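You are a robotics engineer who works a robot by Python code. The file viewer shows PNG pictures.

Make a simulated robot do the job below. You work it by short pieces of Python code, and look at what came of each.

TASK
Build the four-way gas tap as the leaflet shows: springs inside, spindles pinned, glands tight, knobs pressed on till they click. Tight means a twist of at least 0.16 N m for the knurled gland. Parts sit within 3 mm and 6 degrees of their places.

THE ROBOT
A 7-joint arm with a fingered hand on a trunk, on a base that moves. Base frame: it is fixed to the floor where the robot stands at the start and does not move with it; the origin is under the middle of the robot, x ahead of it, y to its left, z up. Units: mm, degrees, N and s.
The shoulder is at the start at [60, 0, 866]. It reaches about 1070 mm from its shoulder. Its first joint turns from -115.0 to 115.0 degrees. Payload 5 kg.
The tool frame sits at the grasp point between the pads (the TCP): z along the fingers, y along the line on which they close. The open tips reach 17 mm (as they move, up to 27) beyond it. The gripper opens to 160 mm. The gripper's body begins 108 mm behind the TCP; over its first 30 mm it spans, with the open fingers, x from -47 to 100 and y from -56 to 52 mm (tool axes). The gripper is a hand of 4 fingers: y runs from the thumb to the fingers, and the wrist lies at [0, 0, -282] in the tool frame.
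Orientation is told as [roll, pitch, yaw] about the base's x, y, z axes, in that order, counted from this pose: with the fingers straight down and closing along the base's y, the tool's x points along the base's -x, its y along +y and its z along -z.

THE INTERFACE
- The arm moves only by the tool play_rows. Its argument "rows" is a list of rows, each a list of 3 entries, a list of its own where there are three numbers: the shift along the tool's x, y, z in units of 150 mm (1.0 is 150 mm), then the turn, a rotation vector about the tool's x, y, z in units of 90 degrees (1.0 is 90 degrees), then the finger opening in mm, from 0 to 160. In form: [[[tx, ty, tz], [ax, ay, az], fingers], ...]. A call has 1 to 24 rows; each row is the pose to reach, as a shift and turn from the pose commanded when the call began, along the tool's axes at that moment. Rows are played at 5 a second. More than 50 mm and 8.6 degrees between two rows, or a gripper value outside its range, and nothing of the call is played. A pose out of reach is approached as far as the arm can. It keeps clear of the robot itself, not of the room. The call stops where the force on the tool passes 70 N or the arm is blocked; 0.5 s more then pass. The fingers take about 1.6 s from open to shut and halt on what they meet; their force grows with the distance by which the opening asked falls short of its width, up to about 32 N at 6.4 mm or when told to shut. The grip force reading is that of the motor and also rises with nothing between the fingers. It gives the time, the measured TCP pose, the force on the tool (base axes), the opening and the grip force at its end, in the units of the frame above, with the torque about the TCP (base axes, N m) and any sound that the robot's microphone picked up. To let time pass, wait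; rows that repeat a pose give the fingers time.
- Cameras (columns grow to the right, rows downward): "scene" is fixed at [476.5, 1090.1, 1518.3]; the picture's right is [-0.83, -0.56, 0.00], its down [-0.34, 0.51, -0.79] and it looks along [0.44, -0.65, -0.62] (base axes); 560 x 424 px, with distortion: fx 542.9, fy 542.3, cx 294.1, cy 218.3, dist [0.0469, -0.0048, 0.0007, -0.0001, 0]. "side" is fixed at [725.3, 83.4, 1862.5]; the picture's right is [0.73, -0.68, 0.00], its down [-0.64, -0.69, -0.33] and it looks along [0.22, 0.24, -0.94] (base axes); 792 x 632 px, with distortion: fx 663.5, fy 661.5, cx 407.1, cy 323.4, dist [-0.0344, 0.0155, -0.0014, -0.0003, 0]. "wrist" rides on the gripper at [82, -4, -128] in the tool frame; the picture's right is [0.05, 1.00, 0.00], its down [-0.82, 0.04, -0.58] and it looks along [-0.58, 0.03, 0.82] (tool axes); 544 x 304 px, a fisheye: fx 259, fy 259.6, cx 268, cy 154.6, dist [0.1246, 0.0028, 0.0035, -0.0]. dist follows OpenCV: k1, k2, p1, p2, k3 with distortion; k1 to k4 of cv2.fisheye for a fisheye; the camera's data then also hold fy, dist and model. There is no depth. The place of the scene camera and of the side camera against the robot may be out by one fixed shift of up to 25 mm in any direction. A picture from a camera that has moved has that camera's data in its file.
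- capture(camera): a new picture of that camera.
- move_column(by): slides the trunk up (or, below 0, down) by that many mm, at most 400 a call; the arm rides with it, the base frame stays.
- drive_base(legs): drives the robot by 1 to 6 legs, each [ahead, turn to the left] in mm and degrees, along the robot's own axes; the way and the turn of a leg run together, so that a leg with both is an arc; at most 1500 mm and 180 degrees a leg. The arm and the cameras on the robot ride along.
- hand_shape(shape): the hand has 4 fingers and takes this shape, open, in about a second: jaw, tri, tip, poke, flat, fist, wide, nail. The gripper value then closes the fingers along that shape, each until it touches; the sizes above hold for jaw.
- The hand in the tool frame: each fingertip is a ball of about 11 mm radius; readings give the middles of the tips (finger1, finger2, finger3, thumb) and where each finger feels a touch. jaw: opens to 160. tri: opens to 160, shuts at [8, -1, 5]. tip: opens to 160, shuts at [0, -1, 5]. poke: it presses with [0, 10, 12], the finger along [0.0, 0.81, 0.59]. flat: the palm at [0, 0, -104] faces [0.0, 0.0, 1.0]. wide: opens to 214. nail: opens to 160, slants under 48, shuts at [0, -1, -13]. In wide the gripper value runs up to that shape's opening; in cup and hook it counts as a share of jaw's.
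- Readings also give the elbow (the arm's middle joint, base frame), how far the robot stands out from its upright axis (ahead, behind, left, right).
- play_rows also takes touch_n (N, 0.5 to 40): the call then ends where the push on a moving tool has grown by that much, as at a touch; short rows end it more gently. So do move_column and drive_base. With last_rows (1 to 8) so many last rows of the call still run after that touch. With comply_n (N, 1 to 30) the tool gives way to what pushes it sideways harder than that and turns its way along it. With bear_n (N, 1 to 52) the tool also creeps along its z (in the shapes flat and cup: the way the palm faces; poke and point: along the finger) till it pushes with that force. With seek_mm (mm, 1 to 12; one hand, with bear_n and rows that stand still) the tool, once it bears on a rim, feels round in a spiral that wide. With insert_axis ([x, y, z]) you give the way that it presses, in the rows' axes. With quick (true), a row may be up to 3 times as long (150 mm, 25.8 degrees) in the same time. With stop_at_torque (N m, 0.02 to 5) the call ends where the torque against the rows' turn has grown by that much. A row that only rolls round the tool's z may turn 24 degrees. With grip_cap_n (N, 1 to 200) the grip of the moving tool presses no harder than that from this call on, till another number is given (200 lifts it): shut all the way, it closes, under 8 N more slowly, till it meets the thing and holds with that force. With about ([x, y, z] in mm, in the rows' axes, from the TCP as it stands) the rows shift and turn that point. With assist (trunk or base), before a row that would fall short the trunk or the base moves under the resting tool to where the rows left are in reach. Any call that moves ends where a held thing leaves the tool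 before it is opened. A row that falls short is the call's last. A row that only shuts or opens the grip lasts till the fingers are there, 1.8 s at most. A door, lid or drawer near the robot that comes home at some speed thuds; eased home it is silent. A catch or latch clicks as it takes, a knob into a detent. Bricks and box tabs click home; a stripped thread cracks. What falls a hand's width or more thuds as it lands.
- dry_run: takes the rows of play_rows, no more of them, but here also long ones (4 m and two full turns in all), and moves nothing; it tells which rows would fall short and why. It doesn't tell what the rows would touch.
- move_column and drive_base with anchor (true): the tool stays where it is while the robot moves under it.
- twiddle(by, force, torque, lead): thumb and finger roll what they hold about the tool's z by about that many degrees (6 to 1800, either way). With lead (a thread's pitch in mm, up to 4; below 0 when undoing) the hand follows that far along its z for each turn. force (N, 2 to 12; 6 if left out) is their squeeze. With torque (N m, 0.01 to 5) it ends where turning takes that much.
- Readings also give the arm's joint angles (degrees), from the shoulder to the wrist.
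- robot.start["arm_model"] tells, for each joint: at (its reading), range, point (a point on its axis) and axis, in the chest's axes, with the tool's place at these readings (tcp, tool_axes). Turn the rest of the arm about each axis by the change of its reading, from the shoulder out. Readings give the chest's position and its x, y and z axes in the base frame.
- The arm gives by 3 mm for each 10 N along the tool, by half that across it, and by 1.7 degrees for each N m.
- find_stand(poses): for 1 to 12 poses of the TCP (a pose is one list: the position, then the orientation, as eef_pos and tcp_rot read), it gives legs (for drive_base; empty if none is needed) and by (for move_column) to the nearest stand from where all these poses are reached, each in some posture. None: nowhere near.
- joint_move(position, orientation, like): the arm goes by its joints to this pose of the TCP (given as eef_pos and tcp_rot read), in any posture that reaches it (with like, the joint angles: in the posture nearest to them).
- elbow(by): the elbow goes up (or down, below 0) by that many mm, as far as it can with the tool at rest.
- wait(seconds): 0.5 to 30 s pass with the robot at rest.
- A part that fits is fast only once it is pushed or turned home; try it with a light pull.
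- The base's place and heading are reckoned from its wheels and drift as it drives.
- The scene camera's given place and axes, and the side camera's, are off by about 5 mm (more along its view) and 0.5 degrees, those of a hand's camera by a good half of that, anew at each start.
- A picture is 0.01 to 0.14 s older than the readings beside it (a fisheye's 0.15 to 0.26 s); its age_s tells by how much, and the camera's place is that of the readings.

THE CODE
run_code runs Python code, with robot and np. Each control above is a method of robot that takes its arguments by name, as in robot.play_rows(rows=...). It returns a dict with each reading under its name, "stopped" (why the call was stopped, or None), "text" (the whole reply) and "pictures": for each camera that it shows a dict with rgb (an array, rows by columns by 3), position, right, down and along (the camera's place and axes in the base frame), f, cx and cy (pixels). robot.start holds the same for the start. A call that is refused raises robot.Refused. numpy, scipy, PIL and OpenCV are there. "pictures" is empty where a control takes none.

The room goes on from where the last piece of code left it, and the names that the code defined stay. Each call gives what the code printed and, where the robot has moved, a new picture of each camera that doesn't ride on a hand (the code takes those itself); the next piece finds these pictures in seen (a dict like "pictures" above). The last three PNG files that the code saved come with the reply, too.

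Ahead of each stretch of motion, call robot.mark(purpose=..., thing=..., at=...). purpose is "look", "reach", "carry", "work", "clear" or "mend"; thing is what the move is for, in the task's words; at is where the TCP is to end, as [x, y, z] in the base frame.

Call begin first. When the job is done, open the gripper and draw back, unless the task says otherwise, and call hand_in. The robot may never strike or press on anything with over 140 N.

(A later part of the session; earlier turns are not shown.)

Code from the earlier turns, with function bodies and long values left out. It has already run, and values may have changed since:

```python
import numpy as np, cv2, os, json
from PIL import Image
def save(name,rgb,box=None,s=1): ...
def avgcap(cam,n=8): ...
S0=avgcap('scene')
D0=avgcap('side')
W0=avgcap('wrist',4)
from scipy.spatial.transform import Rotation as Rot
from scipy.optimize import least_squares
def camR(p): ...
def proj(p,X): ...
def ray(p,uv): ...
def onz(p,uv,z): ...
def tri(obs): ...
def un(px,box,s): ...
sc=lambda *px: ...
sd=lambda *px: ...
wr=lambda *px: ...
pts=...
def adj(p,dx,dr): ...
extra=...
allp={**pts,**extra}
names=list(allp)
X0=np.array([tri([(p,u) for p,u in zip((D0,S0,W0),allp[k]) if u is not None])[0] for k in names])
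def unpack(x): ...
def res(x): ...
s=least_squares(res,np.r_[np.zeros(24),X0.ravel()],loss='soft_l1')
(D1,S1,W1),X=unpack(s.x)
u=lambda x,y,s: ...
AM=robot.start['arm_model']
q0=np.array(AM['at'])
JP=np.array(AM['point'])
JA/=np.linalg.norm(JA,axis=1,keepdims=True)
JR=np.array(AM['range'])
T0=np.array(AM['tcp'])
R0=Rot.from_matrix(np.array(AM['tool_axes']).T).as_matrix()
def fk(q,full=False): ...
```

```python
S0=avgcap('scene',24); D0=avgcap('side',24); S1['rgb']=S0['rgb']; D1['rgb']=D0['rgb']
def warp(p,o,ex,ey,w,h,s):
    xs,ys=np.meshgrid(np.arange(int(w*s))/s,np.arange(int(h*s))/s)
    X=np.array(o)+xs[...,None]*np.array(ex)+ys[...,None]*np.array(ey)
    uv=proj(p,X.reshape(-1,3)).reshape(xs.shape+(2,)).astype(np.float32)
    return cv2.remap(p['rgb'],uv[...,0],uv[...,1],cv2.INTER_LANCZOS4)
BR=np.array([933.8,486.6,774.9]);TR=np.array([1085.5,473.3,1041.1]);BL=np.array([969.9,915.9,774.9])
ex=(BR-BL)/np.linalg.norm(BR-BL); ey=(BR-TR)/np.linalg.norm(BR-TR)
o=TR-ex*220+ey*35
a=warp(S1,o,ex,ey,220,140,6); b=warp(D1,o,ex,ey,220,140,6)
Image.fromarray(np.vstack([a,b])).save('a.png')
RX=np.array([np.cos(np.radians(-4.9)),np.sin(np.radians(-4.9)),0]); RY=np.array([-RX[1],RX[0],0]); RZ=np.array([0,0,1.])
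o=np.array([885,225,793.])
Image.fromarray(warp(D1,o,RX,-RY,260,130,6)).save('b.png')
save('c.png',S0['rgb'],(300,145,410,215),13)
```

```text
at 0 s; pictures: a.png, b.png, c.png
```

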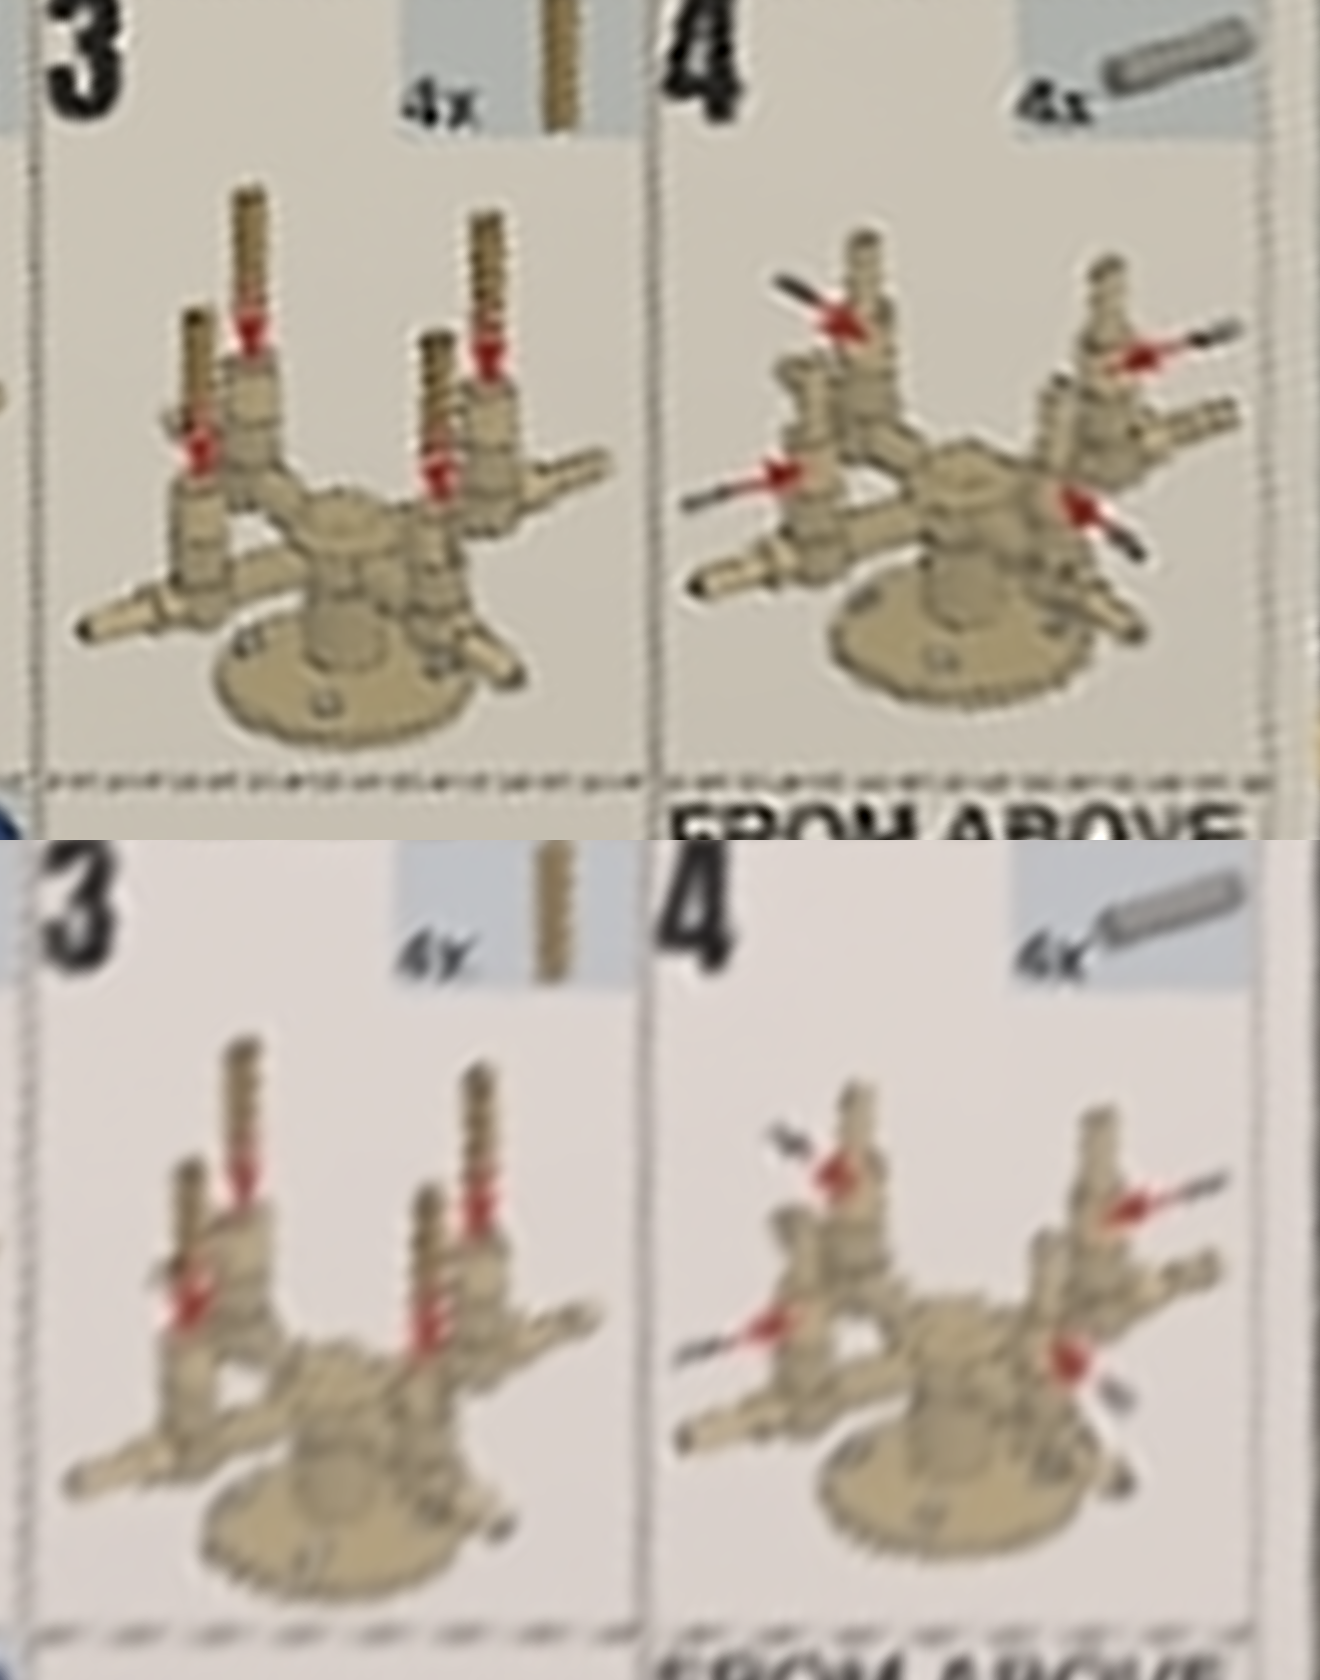

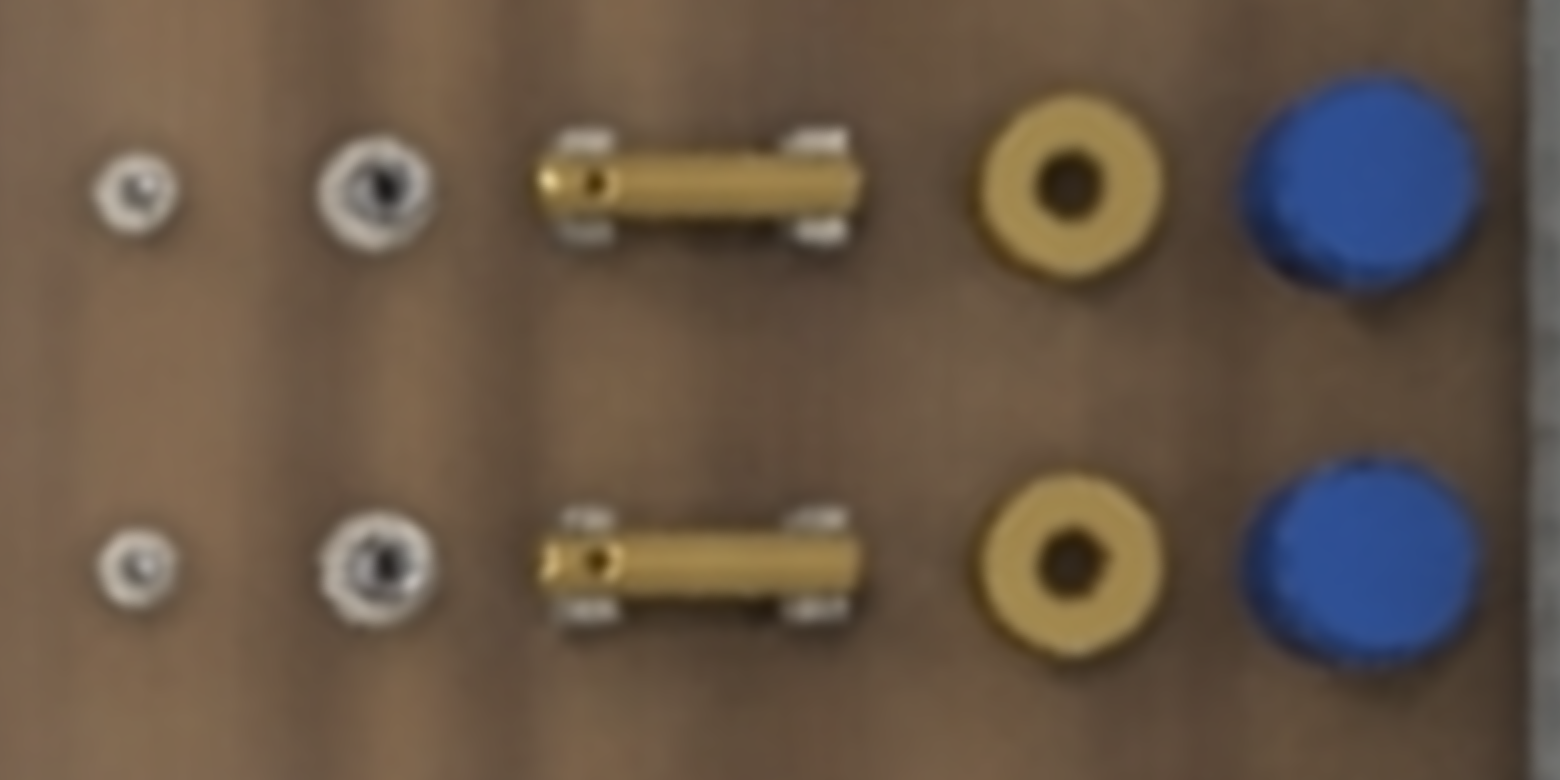

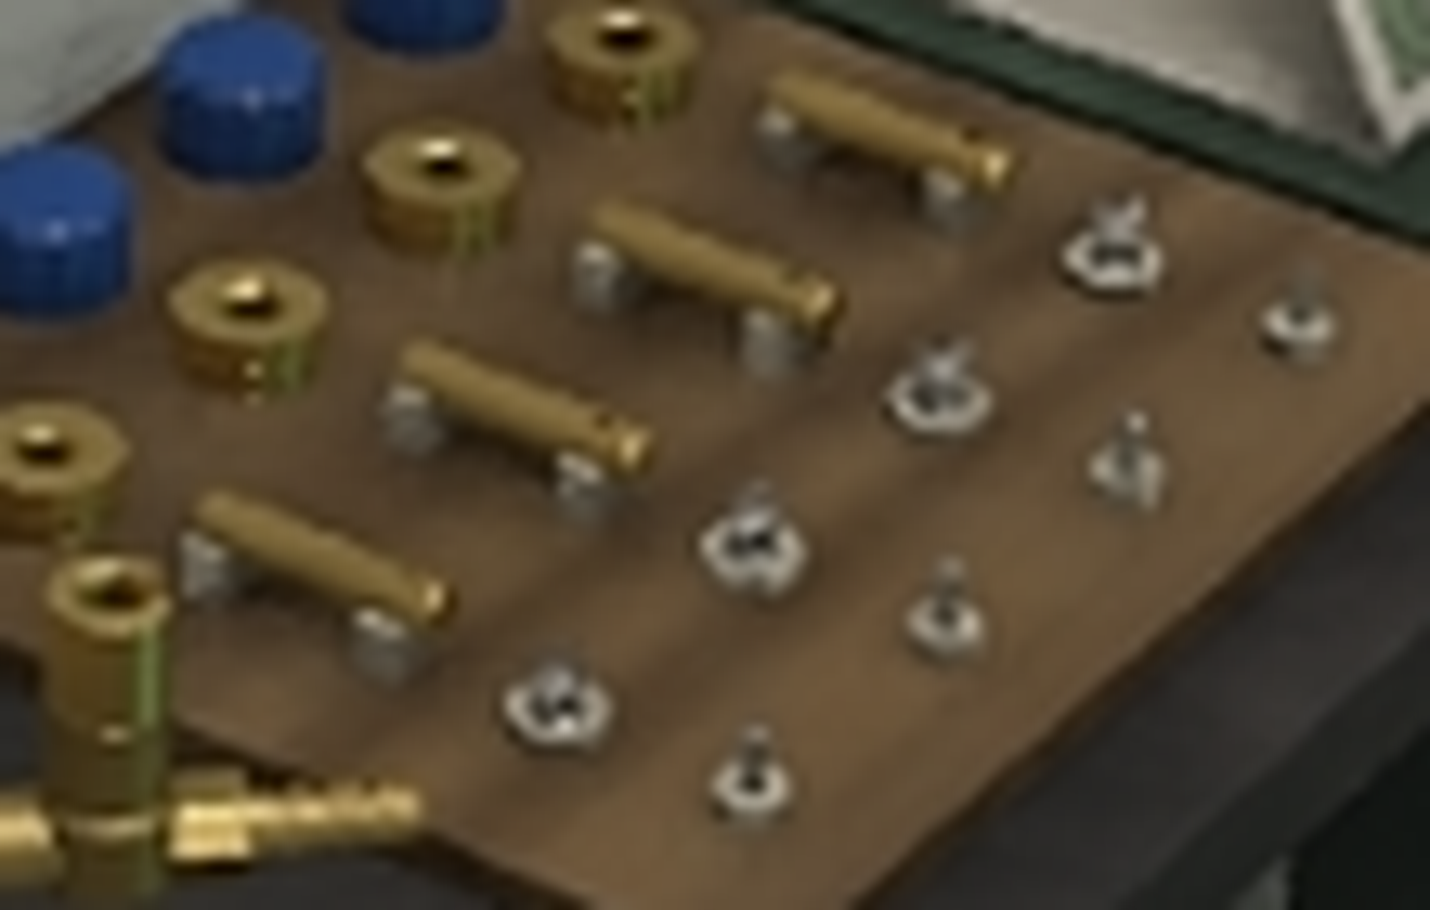

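```python
def az(a,el=0):
    a=np.radians(a);e=np.radians(el); return np.array([np.cos(a)*np.cos(e),np.sin(a)*np.cos(e),np.sin(e)])
def ori(z,y):
    z=np.array(z,float);z/=np.linalg.norm(z); y=np.array(y,float); y=y-z*(y@z); y/=np.linalg.norm(y)
    return np.stack([np.cross(y,z),y,z],1)
RB=np.diag([-1.,1,-1])
def rpy2R(r): return Rot.from_euler('xyz',r,degrees=True).as_matrix()@RB
def R2rpy(R): return Rot.from_matrix(R@RB.T).as_euler('xyz',degrees=True)
DOWN=-RZ
def rodr(a,t):
    K=np.array([[0,-a[2],a[1]],[a[2],0,-a[0]],[-a[1],a[0],0]]); return np.eye(3)+np.sin(t)*K+(1-np.cos(t))*K@K
def fk(q,full=False):
    R=np.eye(3); t=np.zeros(3); P=np.zeros((7,3));A=np.zeros((7,3))
    for i in range(7):
        P[i]=R@JP[i]+t; A[i]=R@JA[i]
        Ri=rodr(JA[i],np.radians(q[i]-q0[i]))
        t=R@(JP[i]-Ri@JP[i])+t; R=R@Ri
    return (R@T0+t,R@R0,P,A) if full else (R@T0+t,R@R0)
def ik(p,R,q,it=60,w3=0.15):
    q=np.array(q,float)
    for i in range(it):
        t,Rt,P,A=fk(q,True)
        e=np.r_[(p-t)/300,Rot.from_matrix(R@Rt.T).as_rotvec()]
        J=np.vstack([np.cross(A,t-P).T/300,A.T])
        Ji=J.T@np.linalg.inv(J@J.T+1e-3*np.eye(6))
        mid=JR.mean(1);h=(JR[:,1]-JR[:,0])/2; n=(q-mid)/h
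        g=-0.4*n**7; g[2]-=w3*n[2]
        dq=Ji@e+(np.eye(7)-np.linalg.pinv(J)@J)@g
        dq*=min(1,0.3/max(abs(dq).max(),1e-9))
        q=np.clip(q+np.degrees(dq),JR[:,0],JR[:,1])
        if abs(dq).max()<2e-3: break
    t,Rt=fk(q); err=np.linalg.norm(p-t)+300*np.linalg.norm(Rot.from_matrix(R@Rt.T).as_rotvec())
    return q,err
POST={'L':np.array([969.1,402.1,876.7]),'F':np.array([1058.2,394.7,876.7]),'R':np.array([1050.1,306.6,876.7]),'N':np.array([961.8,313.4,876.7])}
DA={'L':130.2,'F':40.2,'R':-49.8,'N':-139.8}
key={
'spr1':([946,188,795],ori(DOWN,az(130))),'spr4':([931,0,795],ori(DOWN,az(130))),
'F130':(POST['F']+[0,0,10],ori(DOWN,az(130))),'F220':(POST['F']+[0,0,10],ori(DOWN,az(220))),
'N130':(POST['N']+[0,0,10],ori(DOWN,az(130))),'L220':(POST['L']+[0,0,10],ori(DOWN,az(220))),
'spi4':([1000,-5,795],ori(-az(-5,76),az(85))),'spi1':([1015,183,795],ori(-az(-5,78),az(265))),
'spN':(POST['N']+[0,0,30],ori(-az(220,14),az(-50))),'spL':(POST['L']+[0,0,30],ori(-az(130,14),az(220))),
'spF':(POST['F']+[0,0,35],ori(-az(220,12),az(130))),
'pin1dn':([906,192,796],ori(-az(175,0),az(265))),'pin4up':([890,4,796],ori(-az(175,10),az(85))),
'kn4':([1093,-13,795],ori(-az(175,70),az(85))),'kn1':([1109,175,795],ori(-az(175,70),az(85))),
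}
def tochest(p,R,st):
    Rz=rodr(RZ,np.radians(st[2])); return Rz.T@(np.array(p,float)-np.array([st[0],st[1],st[3]])),Rz.T@R
seeds=[[0,30,0,70,a,b,c] for a in(-90,0,90) for b in(-100,100) for c in(-90,90)]
def sols(p,R,st):
    pp,RR=tochest(p,R,st); out=[]
    for s in seeds:
        q,e=ik(pp,RR,s)
        if e<3 and not any(abs(q-o).max()<25 for o in out): out.append(q)
    return out
for st in [(430,410,-20,1130)]:
    print(st)
    for k,(p,R) in key.items(): print(k,[np.round(q).astype(int).tolist() for q in sols(p,R,st)])
print(robot.find_stand(poses=[[list(map(float,p)),list(map(float,R2rpy(R)))] for k,(p,R) in list(key.items()) if k not in('spr1','N130','kn1')]))
```

```text
(430, 410, -20, 1130)
spr1 [[-30, 49, -41, 111, -117, -46, -1], [31, 46, 34, 111, -53, 42, -131], [-43, 62, -60, 111, 53, 64, 138], [45, 56, 52, 111, 132, -55, 88]]
spr4 [[-8, 57, -42, 93, -117, -57, -8], [54, 60, 47, 93, -70, 61, -152], [-13, 61, -49, 93, 39, 62, 135], [60, 67, 58, 93, 134, -70, 69]]
F130 [[-54, 47, -47, 98, -122, -63, 38], [1, 41, 30, 98, -40, 57, -126], [-70, 82, -88, 98, 49, 105, 150], [24, 60, 66, 98, 142, -78, 113]]
F220 [[-54, 47, -47, 98, -122, -63, -52], [-29, 37, -12, 98, -4, 54, 119], [25, 62, 69, 98, 140, -81, 25]]
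N130 [[-53, 39, -52, 116, -123, -54, 21], [15, 31, 31, 116, -36, 47, -131], [-69, 69, -82, 116, 48, 89, 141], [41, 51, 67, 116, 140, -67, 105]]
L220 [[-63, 38, -51, 115, -124, -54, -58], [-34, 28, -14, 115, -1, 44, 121], [32, 53, 69, 115, 139, -70, 28]]
spi4 [[46, 91, 81, 62, 134, -118, 131], [-7, 72, -44, 62, -119, -85, 67], [25, 65, 20, 62, -50, 82, -130], [-17, 100, -98, 62, 48, 122, 167]]
spi1 [[-28, 62, -43, 85, -121, -72, -110], [3, 52, 5, 85, -26, 63, 64], [38, 75, 65, 85, 141, -93, -39]]
spN [[30, 47, 7, 131, -62, -84, 116], [37, 48, 14, 131, 69, 78, -110]]
spL [[-67, 48, -12, 129, -111, 79, -117], [-54, 47, 2, 129, 114, -92, 113]]
spF [[14, 49, 9, 125, -46, -83, -63], [19, 50, 14, 125, 87, 78, 70]]
pin1dn [[-70, 127, -36, 130, 102, -120, -145], [61, 85, 17, 130, -35, -103, 84], [-90, 137, -31, 130, -141, 98, -28], [76, 91, 25, 130, 82, 84, -158]]
pin4up [[53, 68, 2, 117, -37, -96, -66], [-42, 154, -69, 117, -164, 117, 155], [53, 68, 3, 117, 85, 95, 56], [97, 86, 43, 117, 79, 40, 64]]
kn4 [[0, 60, -29, 80, -109, -46, 30], [37, 60, 30, 80, -36, 34, -116], [-20, 81, -70, 80, 76, 79, 169], [50, 72, 56, 80, 129, -49, 106]]
kn1 [[-18, 51, -25, 98, -110, -30, 32], [17, 50, 21, 98, -36, 20, -87], [29, 55, 37, 98, 128, -28, 125], [9, 48, 10, 98, -9, 18, -108]]
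solution.py:74: UserWarning: Gimbal lock detected. Setting third angle to zero since it is not possible to uniquely determine all angles.
Traceback (most recent call last):
  File "code7", line 58, in <module>
    print(robot.find_stand(poses=[[list(map(float,p)),list(map(float,R2rpy(R)))] for k,(p,R) in list(key.items()) if k not in('spr1','N130','kn1')]))
          ~~~~~~~~~~~~~~~~^^^^^^^^^^^^^^^^^^^^^^^^^^^^^^^^^^^^^^^^^^^^^^^^^^^^^^^^^^^^^^^^^^^^^^^^^^^^^^^^^^^^^^^^^^^^^^^^^^^^^^^^^^^^^^^^^^^^^^^^^^
Refused: a pose must be a list of 6 entries
at 0 s; pictures: none, as the robot has not moved
```

```python
import warnings; warnings.filterwarnings('ignore')
def pose6(p,R): return [float(v) for v in p]+[float(v) for v in R2rpy(R)]
r=robot.find_stand(poses=[pose6(p,R) for k,(p,R) in list(key.items()) if k not in('spr1','N130','kn1')]); print(r)
def simlegs(legs,x=0,y=0,h=0):
    out=[]
    for d,t in legs:
        for i in range(20):
            h2=h+t/40; x+=d/20*np.cos(np.radians(h2)); y+=d/20*np.sin(np.radians(h2)); h+=t/20; out.append((x,y,h))
    return np.array(out)
for legs in ([[0,80],[160,0],[420,-85],[90,0]],[[0,90],[130,0],[464,-95],[115,0]]):
    o=simlegs(legs,2.3,-3.5); print(o[-1],np.hypot(o[:,0]-450,o[:,1]+15).min())
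save('a.png',S0['rgb'],(440,150,560,424),4)
```

```text
{'stopped': None, 'text': 'legs: [[0.0, 35.5], [645.2, 0.0], [0.0, -35.5]]\nby: 200.0', 'legs': [[0.0, 35.5], [645.2, 0.0], [0.0, -35.5]], 'by': 200.0, 'pictures': {}}
[423.29 379.15  -5.  ] 395.05236753908196
[421.18 395.34  -5.  ] 411.3472399913575
at 0 s; pictures: scene, side, a.png
```

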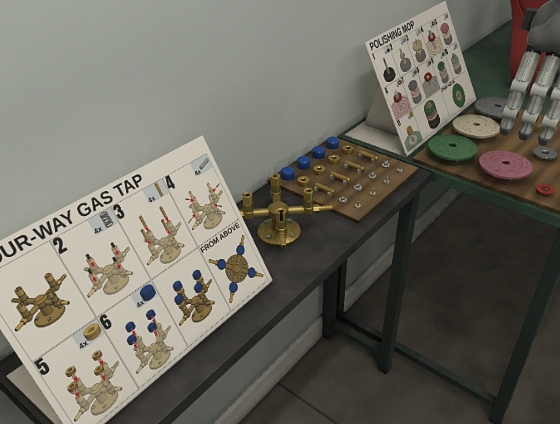

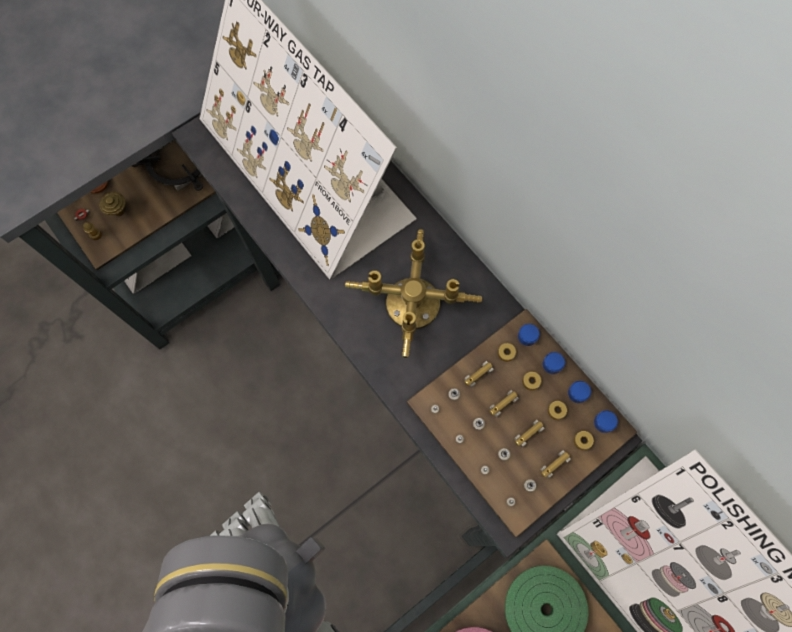

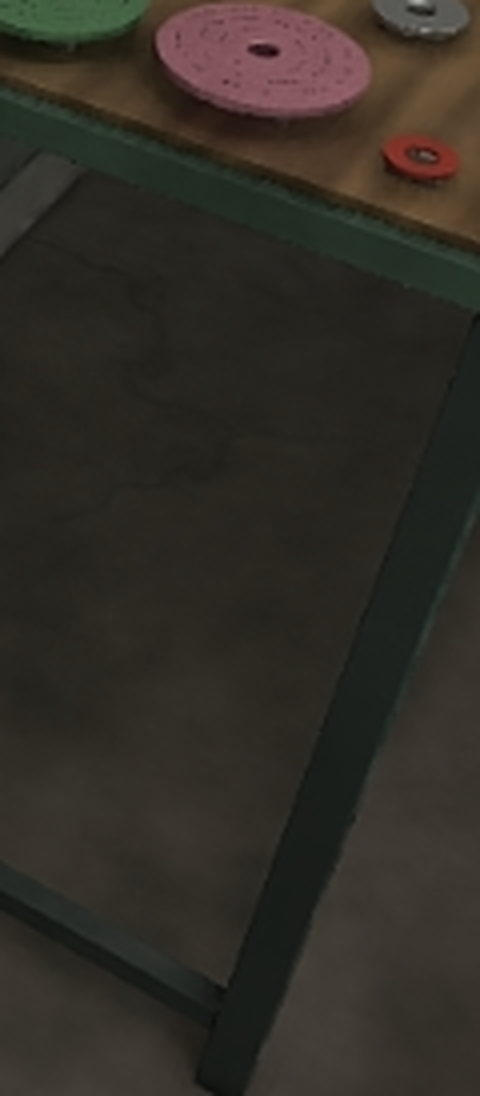

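```python
legs=[[0,72],[170,0],[470,-77],[40,0]]
o=simlegs(legs,2.3,-3.5); print(o[-1],np.hypot(o[:,0]-487,o[:,1]+28).min())
h=np.radians(o[:,2]); hand=np.c_[o[:,0]+671*np.cos(h)-125*np.sin(h),o[:,1]+671*np.sin(h)+125*np.cos(h)]
print((1123-hand@RX[:2]).min())
robot.mark(purpose='reach',thing='spring',at=[946,188,800])
r=robot.move_column(by=220); print(r['text'])
r=robot.hand_shape(shape='tip'); print(r['text'])
W=robot.capture(camera='wrist')['pictures']['wrist']; save('a.png',W['rgb'],None,2.5)
```

```text
[457.84 395.06  -5.  ] 424.0672504521146
29.360879766184553
clock: 3.2
eef_pos: [606.1, 125.2, 1300.5]
tcp_rot: [0.0, 0.0, -0.1]
force: [0.6, 0.1, 0.4]
moment: [-0.01, -0.04, -0.01]
grip_width: 159.8
finger_force: 0.1
shape: jaw
fingertips: [[30.0, 89.4, 6.1], [0.4, 90.0, 5.5], [-29.5, 90.1, 5.9], [-0.5, -93.0, 4.6]]
joint angles: [-7.8, 25.2, 9.7, 46.4, -57.9, 139.5, -128.4]
elbow: [256.6, 32.2, 1421.2]
trunk travel left (down, up): [-695.0, 295.0]
robot x, y, heading: [2.3, -3.5, 0.0]
stands out: [671.0, 302.0, 345.0, 345.0]
chest position: [-0.6, 0.2, 1086.2]
chest axes: [[1.0, 0.0, 0.0001], [0.0, 1.0, 0.0], [-0.0001, 0.0, 1.0]]
clock: 4.2
eef_pos: [605.6, 125.9, 1300.7]
tcp_rot: [0.0, 0.0, -0.1]
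force: [0.0, -0.6, -0.4]
moment: [0.03, 0.0, -0.01]
grip_width: 159.8
finger_force: 0.0
shape: tip
fingertips: [[30.0, 121.0, -11.8], [0.4, 90.0, 5.5], [-29.7, 121.3, -12.0], [0.4, -93.3, 4.0]]
joint angles: [-7.9, 25.3, 9.6, 46.1, -58.1, 139.8, -128.6]
elbow: [258.4, 32.6, 1418.8]
trunk travel left (down, up): [-695.0, 295.0]
robot x, y, heading: [2.3, -3.5, 0.0]
stands out: [671.0, 302.0, 345.0, 345.0]
chest position: [-0.4, 0.3, 1086.2]
chest axes: [[1.0, 0.0, -0.0001], [0.0, 1.0, -0.0001], [0.0001, 0.0001, 1.0]]
at 4 s; pictures: scene, side, a.png
```

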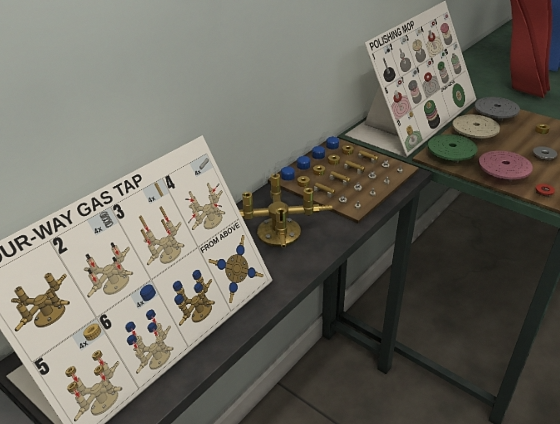

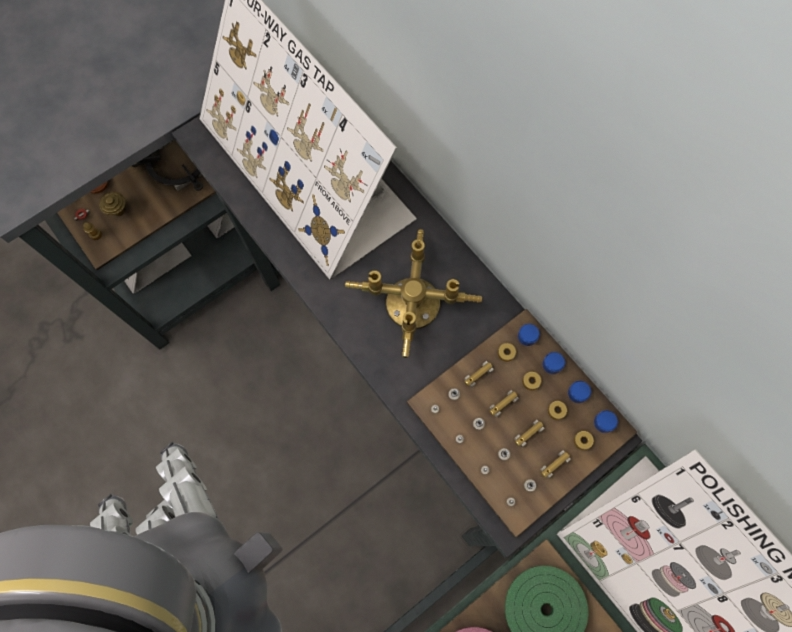

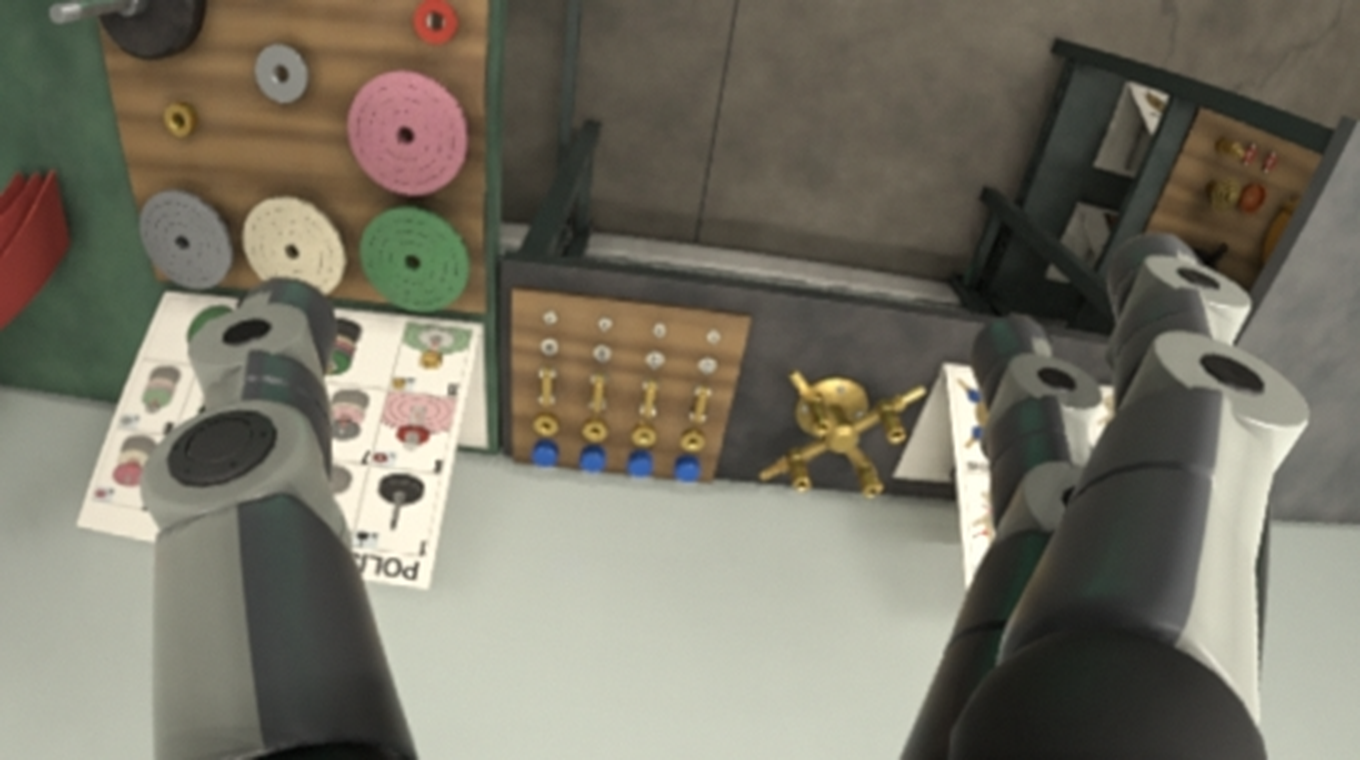

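```python
W2=W
legs=[[0,72],[175,0],[470,-77]]
r=robot.drive_base(legs=legs); print(r['text'])
W=robot.capture(camera='wrist')['pictures']['wrist']; save('a.png',W['rgb'],None,2.5)
```

```text
clock: 12.4
eef_pos: [1032.9, 487.3, 1300.9]
tcp_rot: [0.0, 0.1, -4.3]
force: [-0.2, -0.4, -0.6]
moment: [-0.01, 0.0, -0.03]
grip_width: 159.8
finger_force: 0.1
shape: tip
fingertips: [[29.6, 125.6, -15.0], [0.4, 90.0, 5.5], [-29.9, 124.6, -15.1], [0.4, -93.3, 4.0]]
joint angles: [-7.8, 25.3, 9.6, 46.2, -58.1, 139.8, -128.7]
elbow: [678.4, 422.0, 1419.9]
trunk travel left (down, up): [-694.0, 296.0]
robot x, y, heading: [422.0, 404.2, -4.2]
stands out: [671.0, 302.0, 345.0, 345.0]
chest position: [419.9, 408.7, 1085.7]
chest axes: [[0.9972, -0.0752, 0.0], [0.0752, 0.9972, -0.0001], [0.0, 0.0001, 1.0]]
cut short: leg 3
at 12 s; pictures: scene, side, a.png
```

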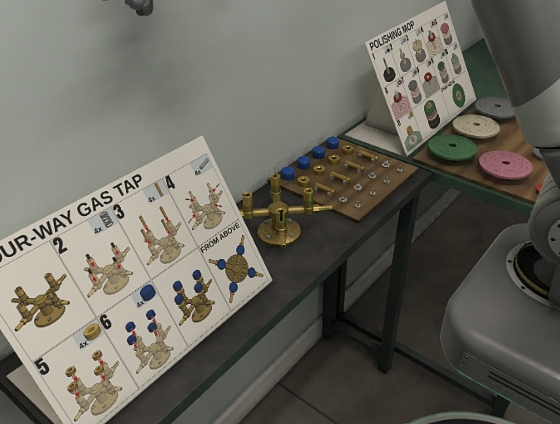

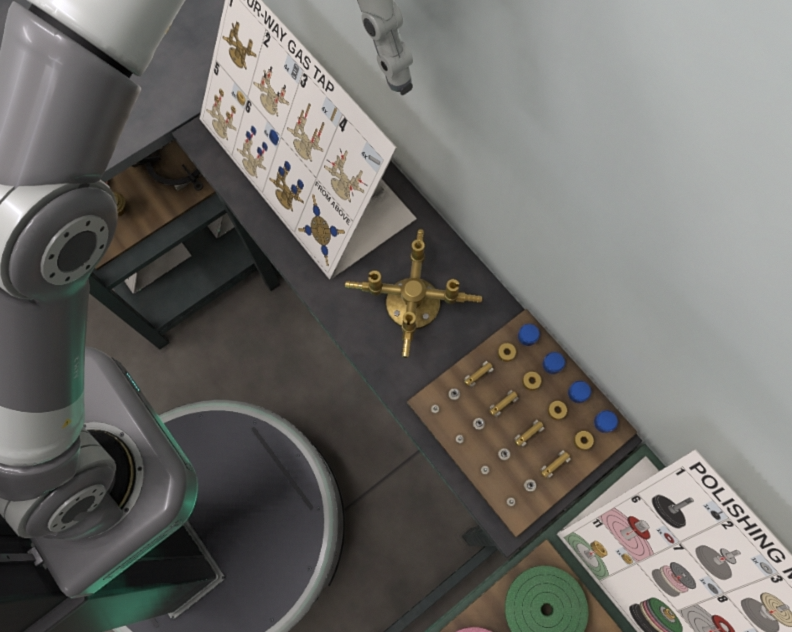

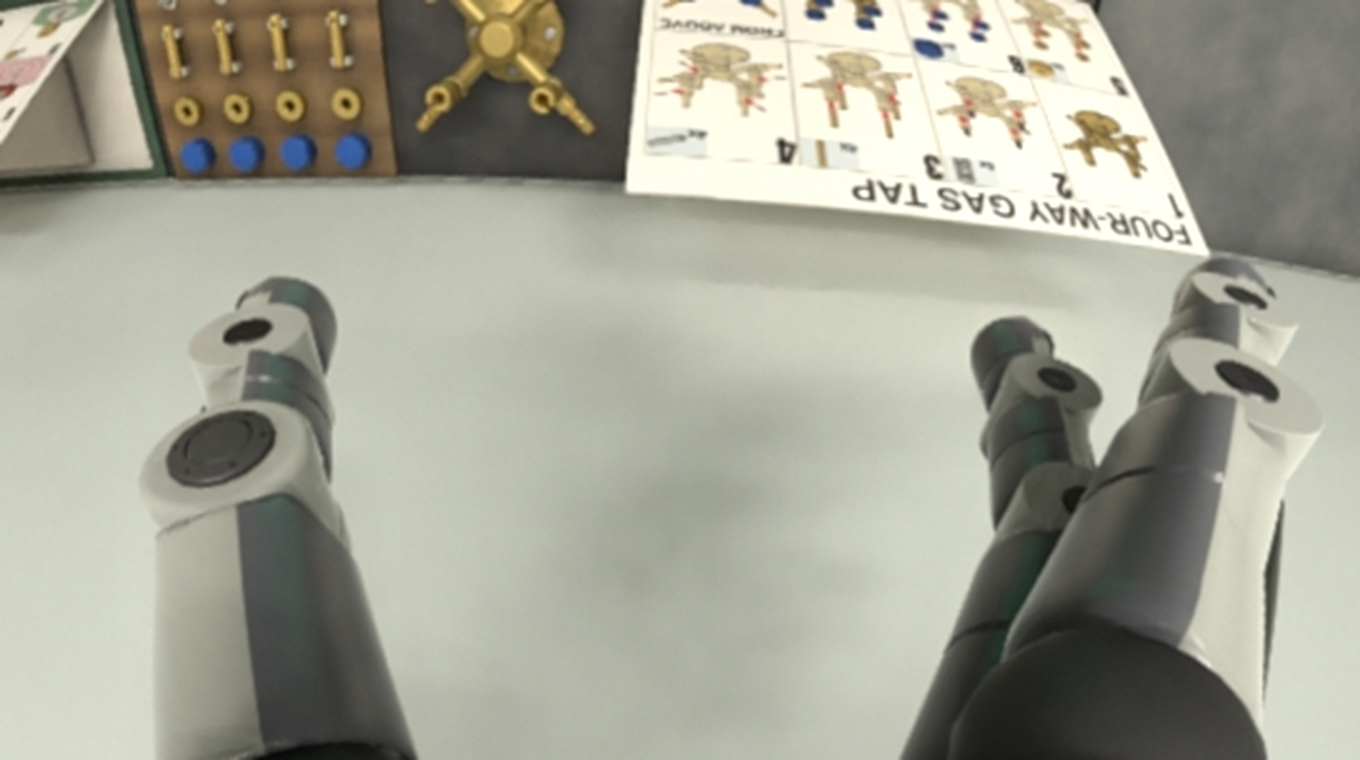

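```python
W3=W; last=r
obs={'knob1':wr(352,151),'knob4':wr(197,155),'gl1':wr(346,102),'gl4':wr(187,110),'postFar':wr(541,99),'postR':wr(438,98),'hub':wr(496,39),'leafTR':wr(627,192)}
XW=dict(zip(names,X))
for k,v in obs.items(): print(k,onz(W3,v,XW[k][2])[0]-XW[k])
obs2={'knob1':wr(687,470),'knob4':wr(545,455),'gl1':wr(693,440),'gl4':wr(546,425),'postFar':wr(872,489),'postR':wr(801,484),'hub':wr(842,440)}
for k,v in obs2.items(): print(k,onz(W2,v,XW[k][2])[0]-XW[k])
class St: pass
st=St(); st.log=[]
def meas(r=None):
    r=r or st.r; return np.array(r['eef_pos'],float),rpy2R(r['tcp_rot'])
def sync(r):
    st.r=r; st.p,st.R=meas(r)
sync(last); st.g=160
def ang(Ra,Rb): return np.degrees(np.linalg.norm(Rot.from_matrix(Ra.T@Rb).as_rotvec()))
def slerp(Ra,Rb,t): return Ra@Rot.from_rotvec(Rot.from_matrix(Ra.T@Rb).as_rotvec()*t).as_matrix()
def path(wps,v=40,w=7.5,blend=0.35,ease=True,start=None):
    """wps: list of (p,R,g); returns poses at 5 Hz along a corner-rounded path"""
    W_=[start or (st.p,st.R,st.g)]
    for p,R,g in wps: W_.append((np.array(W_[-1][0] if p is None else p,float),W_[-1][1] if R is None else R,W_[-1][2] if g is None else g))
    L=[max(np.linalg.norm(b[0]-a[0])/v,ang(a[1],b[1])/w,1e-3) for a,b in zip(W_,W_[1:])]; S=np.r_[0,np.cumsum(L)]
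    def lin(s):
        i=min(max(np.searchsorted(S,s)-1,0),len(L)-1); t=(s-S[i])/L[i]; a,b=W_[i],W_[i+1]
        return a[0]+(b[0]-a[0])*t,slerp(a[1],b[1],t),a[2]+(b[2]-a[2])*t
    def mix(a,b,t): return a[0]+(b[0]-a[0])*t,slerp(a[1],b[1],t),a[2]+(b[2]-a[2])*t
    def at(s):
        for i in range(1,len(L)):
            d=blend*min(L[i-1],L[i])
            if abs(s-S[i])<d:
                t=(s-S[i]+d)/(2*d); return mix(mix(lin(S[i]-d),W_[i],t),mix(W_[i],lin(S[i]+d),t),t)
        return lin(s)
    T=S[-1]; n=int(np.ceil(T+(1.5 if ease and T>1 else 0)-1e-6)); n=max(n,1)
    sp=np.ones(n)
    if ease and n>=3: sp[0]=.5; sp[-1]=.35; sp[-2]=.7 if n>3 else 1
    ss=np.cumsum(sp)/sp.sum()*T
    return [at(s) for s in ss]
def torows(P,p0,R0_):
    return [[[float(x) for x in R0_.T@(p-p0)/150],[float(x) for x in Rot.from_matrix(R0_.T@R).as_rotvec()/(np.pi/2)],float(np.clip(g,0,160))] for p,R,g in P]
KEYS=('stopped','clock','eef_pos','tcp_rot','force','moment','grip_width','finger_force','fingertips','joint angles')
def brief(r):
    skip=('shape','elbow','trunk travel','robot x','stands out','chest')
    print(' | '.join(l for l in r['text'].split('\n') if not l.startswith(skip)))
def play(P,quiet=False,**kw):
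    for i in range(0,len(P),24):
        Q=P[i:i+24]; r=robot.play_rows(rows=torows(Q,st.p,st.R),**kw); st.r=r; st.g=Q[-1][2]
        pm,Rm=meas(r)
        if r['stopped'] or kw.get('bear_n') or kw.get('comply_n') or np.linalg.norm(pm-Q[-1][0])>5 or ang(Rm,Q[-1][1])>3:
            st.p,st.R=pm,Rm
            if not quiet: print('[resync]',pm-Q[-1][0]); brief(r)
            return r
        st.p,st.R=Q[-1][0].copy(),Q[-1][1].copy()
    if not quiet: print('err',pm-st.p,round(ang(Rm,st.R),2)); brief(r)
    return r
def dry(P):
    if len(P)>24: P=[P[int(i)] for i in np.round(np.linspace(0,len(P)-1,24))]
    return robot.dry_run(rows=torows(P,st.p,st.R))['text']
def go(wps,v=40,w=7.5,blend=.35,ease=True,**kw): return play(path(wps,v,w,blend,ease),**kw)
VIEWS=[]
def snap(tag='',n=4):
    p=avgcap('wrist',n); p['tag']=tag; p['tcp'],p['R']=meas(); p['cmd']=(st.p.copy(),st.R.copy()); p['r']={k:st.r.get(k) for k in KEYS}; VIEWS.append(p); return p
P=path([([975,335,1000],ori(DOWN,az(140)),60)])
print(len(P),dry(P))
```

```text
knob1 [-13.41 -14.37   0.  ]
knob4 [-14.21 -10.92   0.  ]
gl1 [-13.25 -14.49   0.  ]
gl4 [-13.69 -13.72   0.  ]
postFar [-11.17 -16.55   0.  ]
postR [-10.51 -16.03   0.  ]
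hub [-10.34 -17.71   0.  ]
leafTR [ -8.57 -15.3    0.  ]
knob1 [-7.71 -2.17  0.  ]
knob4 [-7.75  0.46  0.  ]
gl1 [-6.7  -0.82  0.  ]
gl4 [-5.45  0.12  0.  ]
postFar [-6.07 -1.52  0.  ]
postR [-4.21 -3.18  0.  ]
hub [-3.99 -2.82  0.  ]
11 every row is in reach
fingertips at the last pose, as now bent (base frame): [[861.0, 392.0, 1015.0], [907.0, 392.0, 994.0], [899.0, 438.0, 1015.0], [1047.0, 275.0, 996.0]]
at 12 s; pictures: scene, side
```

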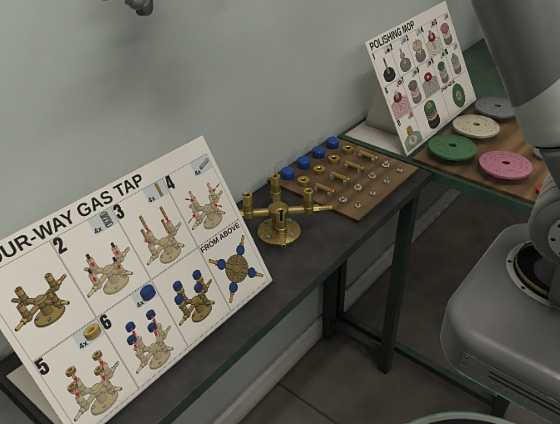

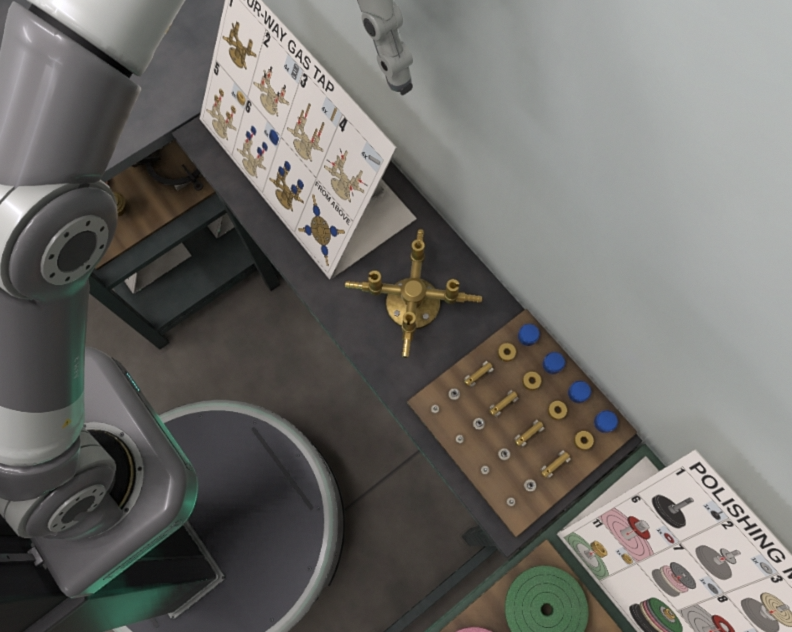

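```python
robot.mark(purpose='reach',thing='spring',at=[934,174,795])
r=go([([950,290,935],ori(DOWN,az(137)),20)])
V=snap('pass tap'); save('a.png',V['rgb'],None,3)
```

```text
err [ 1.  -0.3  0.2] 0.33
clock: 15.5 | eef_pos: [951.0, 289.7, 935.2] | tcp_rot: [-0.3, -0.1, 47.1] | force: [-0.4, 0.3, -1.2] | moment: [-0.02, 0.01, 0.04] | grip_width: 21.6 | finger_force: 17.1 | fingertips: [[29.6, 122.2, -13.3], [-0.1, 9.5, 2.0], [-30.2, 121.3, -13.0], [-0.4, -22.4, 1.8]] | joint angles: [18.9, 18.4, 11.2, 112.2, -20.1, 57.9, -162.1] | joints allow a turn about the tool's z of: [360.0, -10.0]
at 15 s; pictures: scene, side, a.png
```

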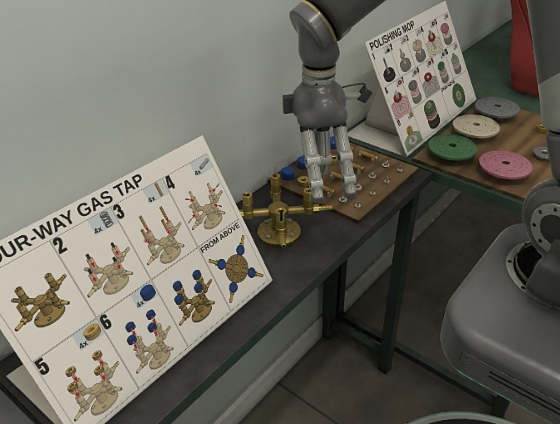

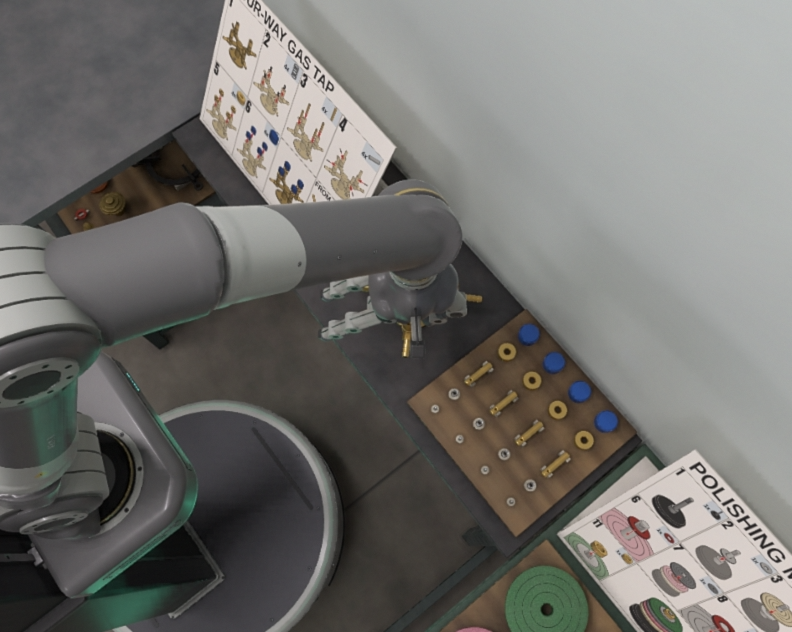

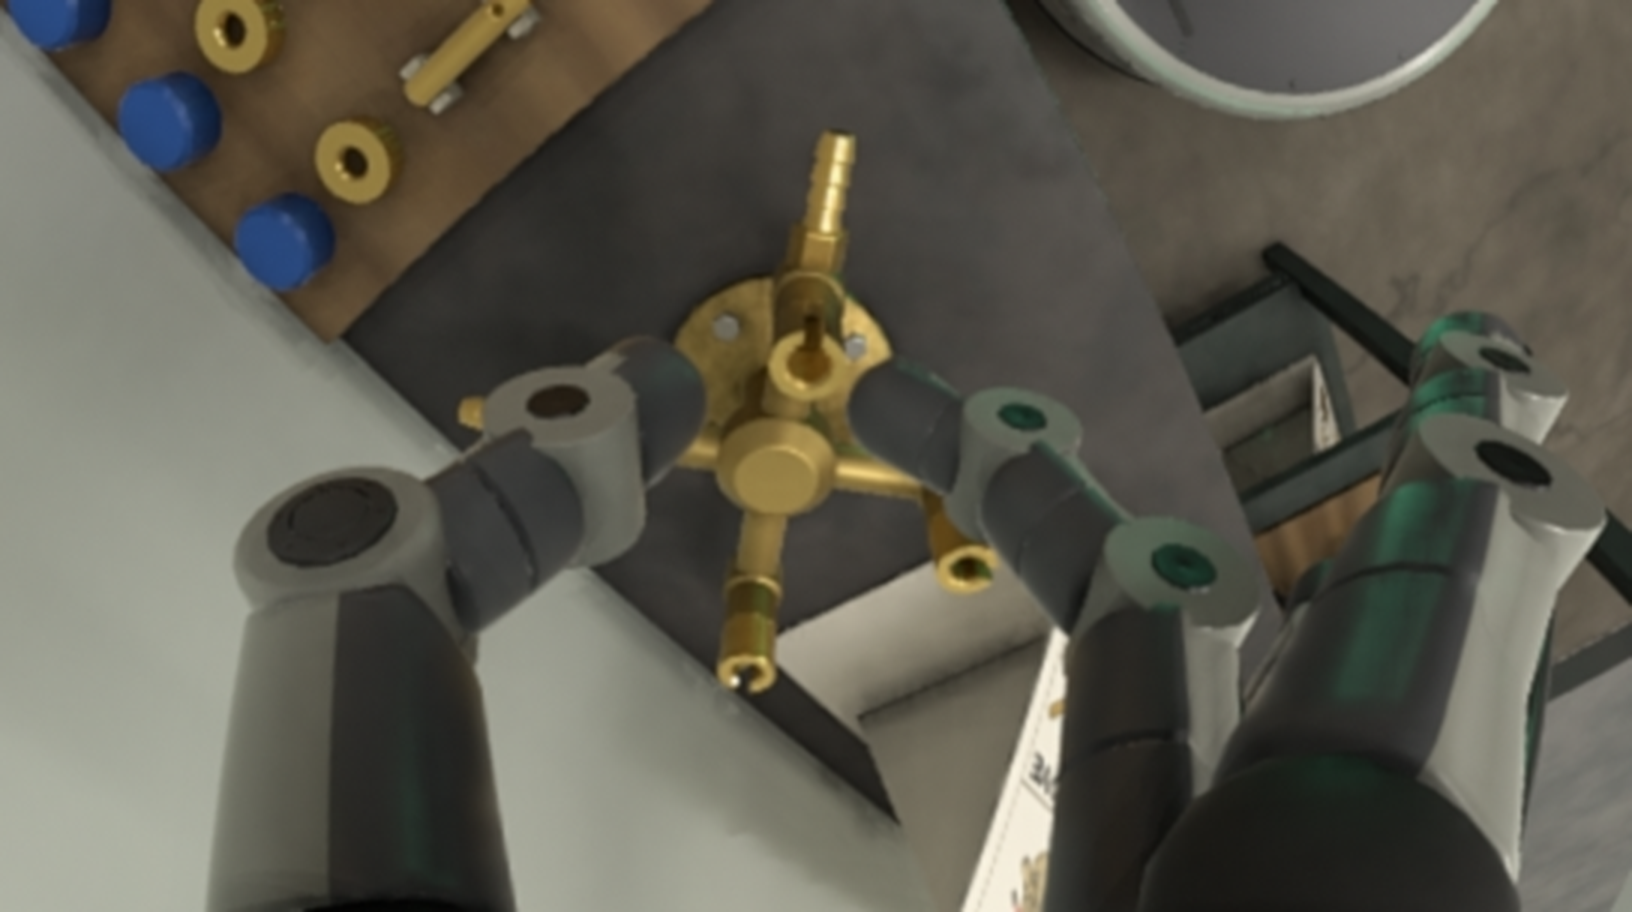

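```python
r=robot.wait(seconds=0.5); st.r=r; brief(r)
V=snap('pass tap',8)
save('a.png',V['rgb'],(200,30,340,240),7)
S=avgcap('scene',4); save('b.png',S['rgb'],(265,30,385,210),7)
print({k:v for k,v in V.items() if k in('position','right','down','along')})
print(V['R'].T@(V['position']-V['tcp']), camR(V)@V['R'])
```

```text
clock: 16.0 | eef_pos: [951.1, 289.7, 935.4] | tcp_rot: [-0.3, -0.1, 47.1] | force: [0.6, -0.1, 0.0] | mean force: [-0.05, -0.18, -0.05] | moment: [0.03, 0.01, 0.0] | grip_width: 20.5 | finger_force: 0.0 | fingertips: [[30.2, 124.6, -15.0], [0.1, 19.7, 6.1], [-30.1, 123.8, -16.2], [0.2, -21.7, 3.9]] | joint angles: [18.9, 18.4, 11.2, 112.2, -20.1, 57.9, -162.0]
{'position': array([ 897.3,  226.8, 1062.4]), 'right': array([-0.77,  0.64, -0.  ]), 'down': array([0.52, 0.63, 0.58]), 'along': array([ 0.37,  0.44, -0.82])}
[  82.48   -4.07 -127.12] [[ 0.05  1.   -0.  ]
 [-0.82  0.04 -0.58]
 [-0.58  0.03  0.82]]
at 16 s; pictures: scene, side, a.png, b.png
```

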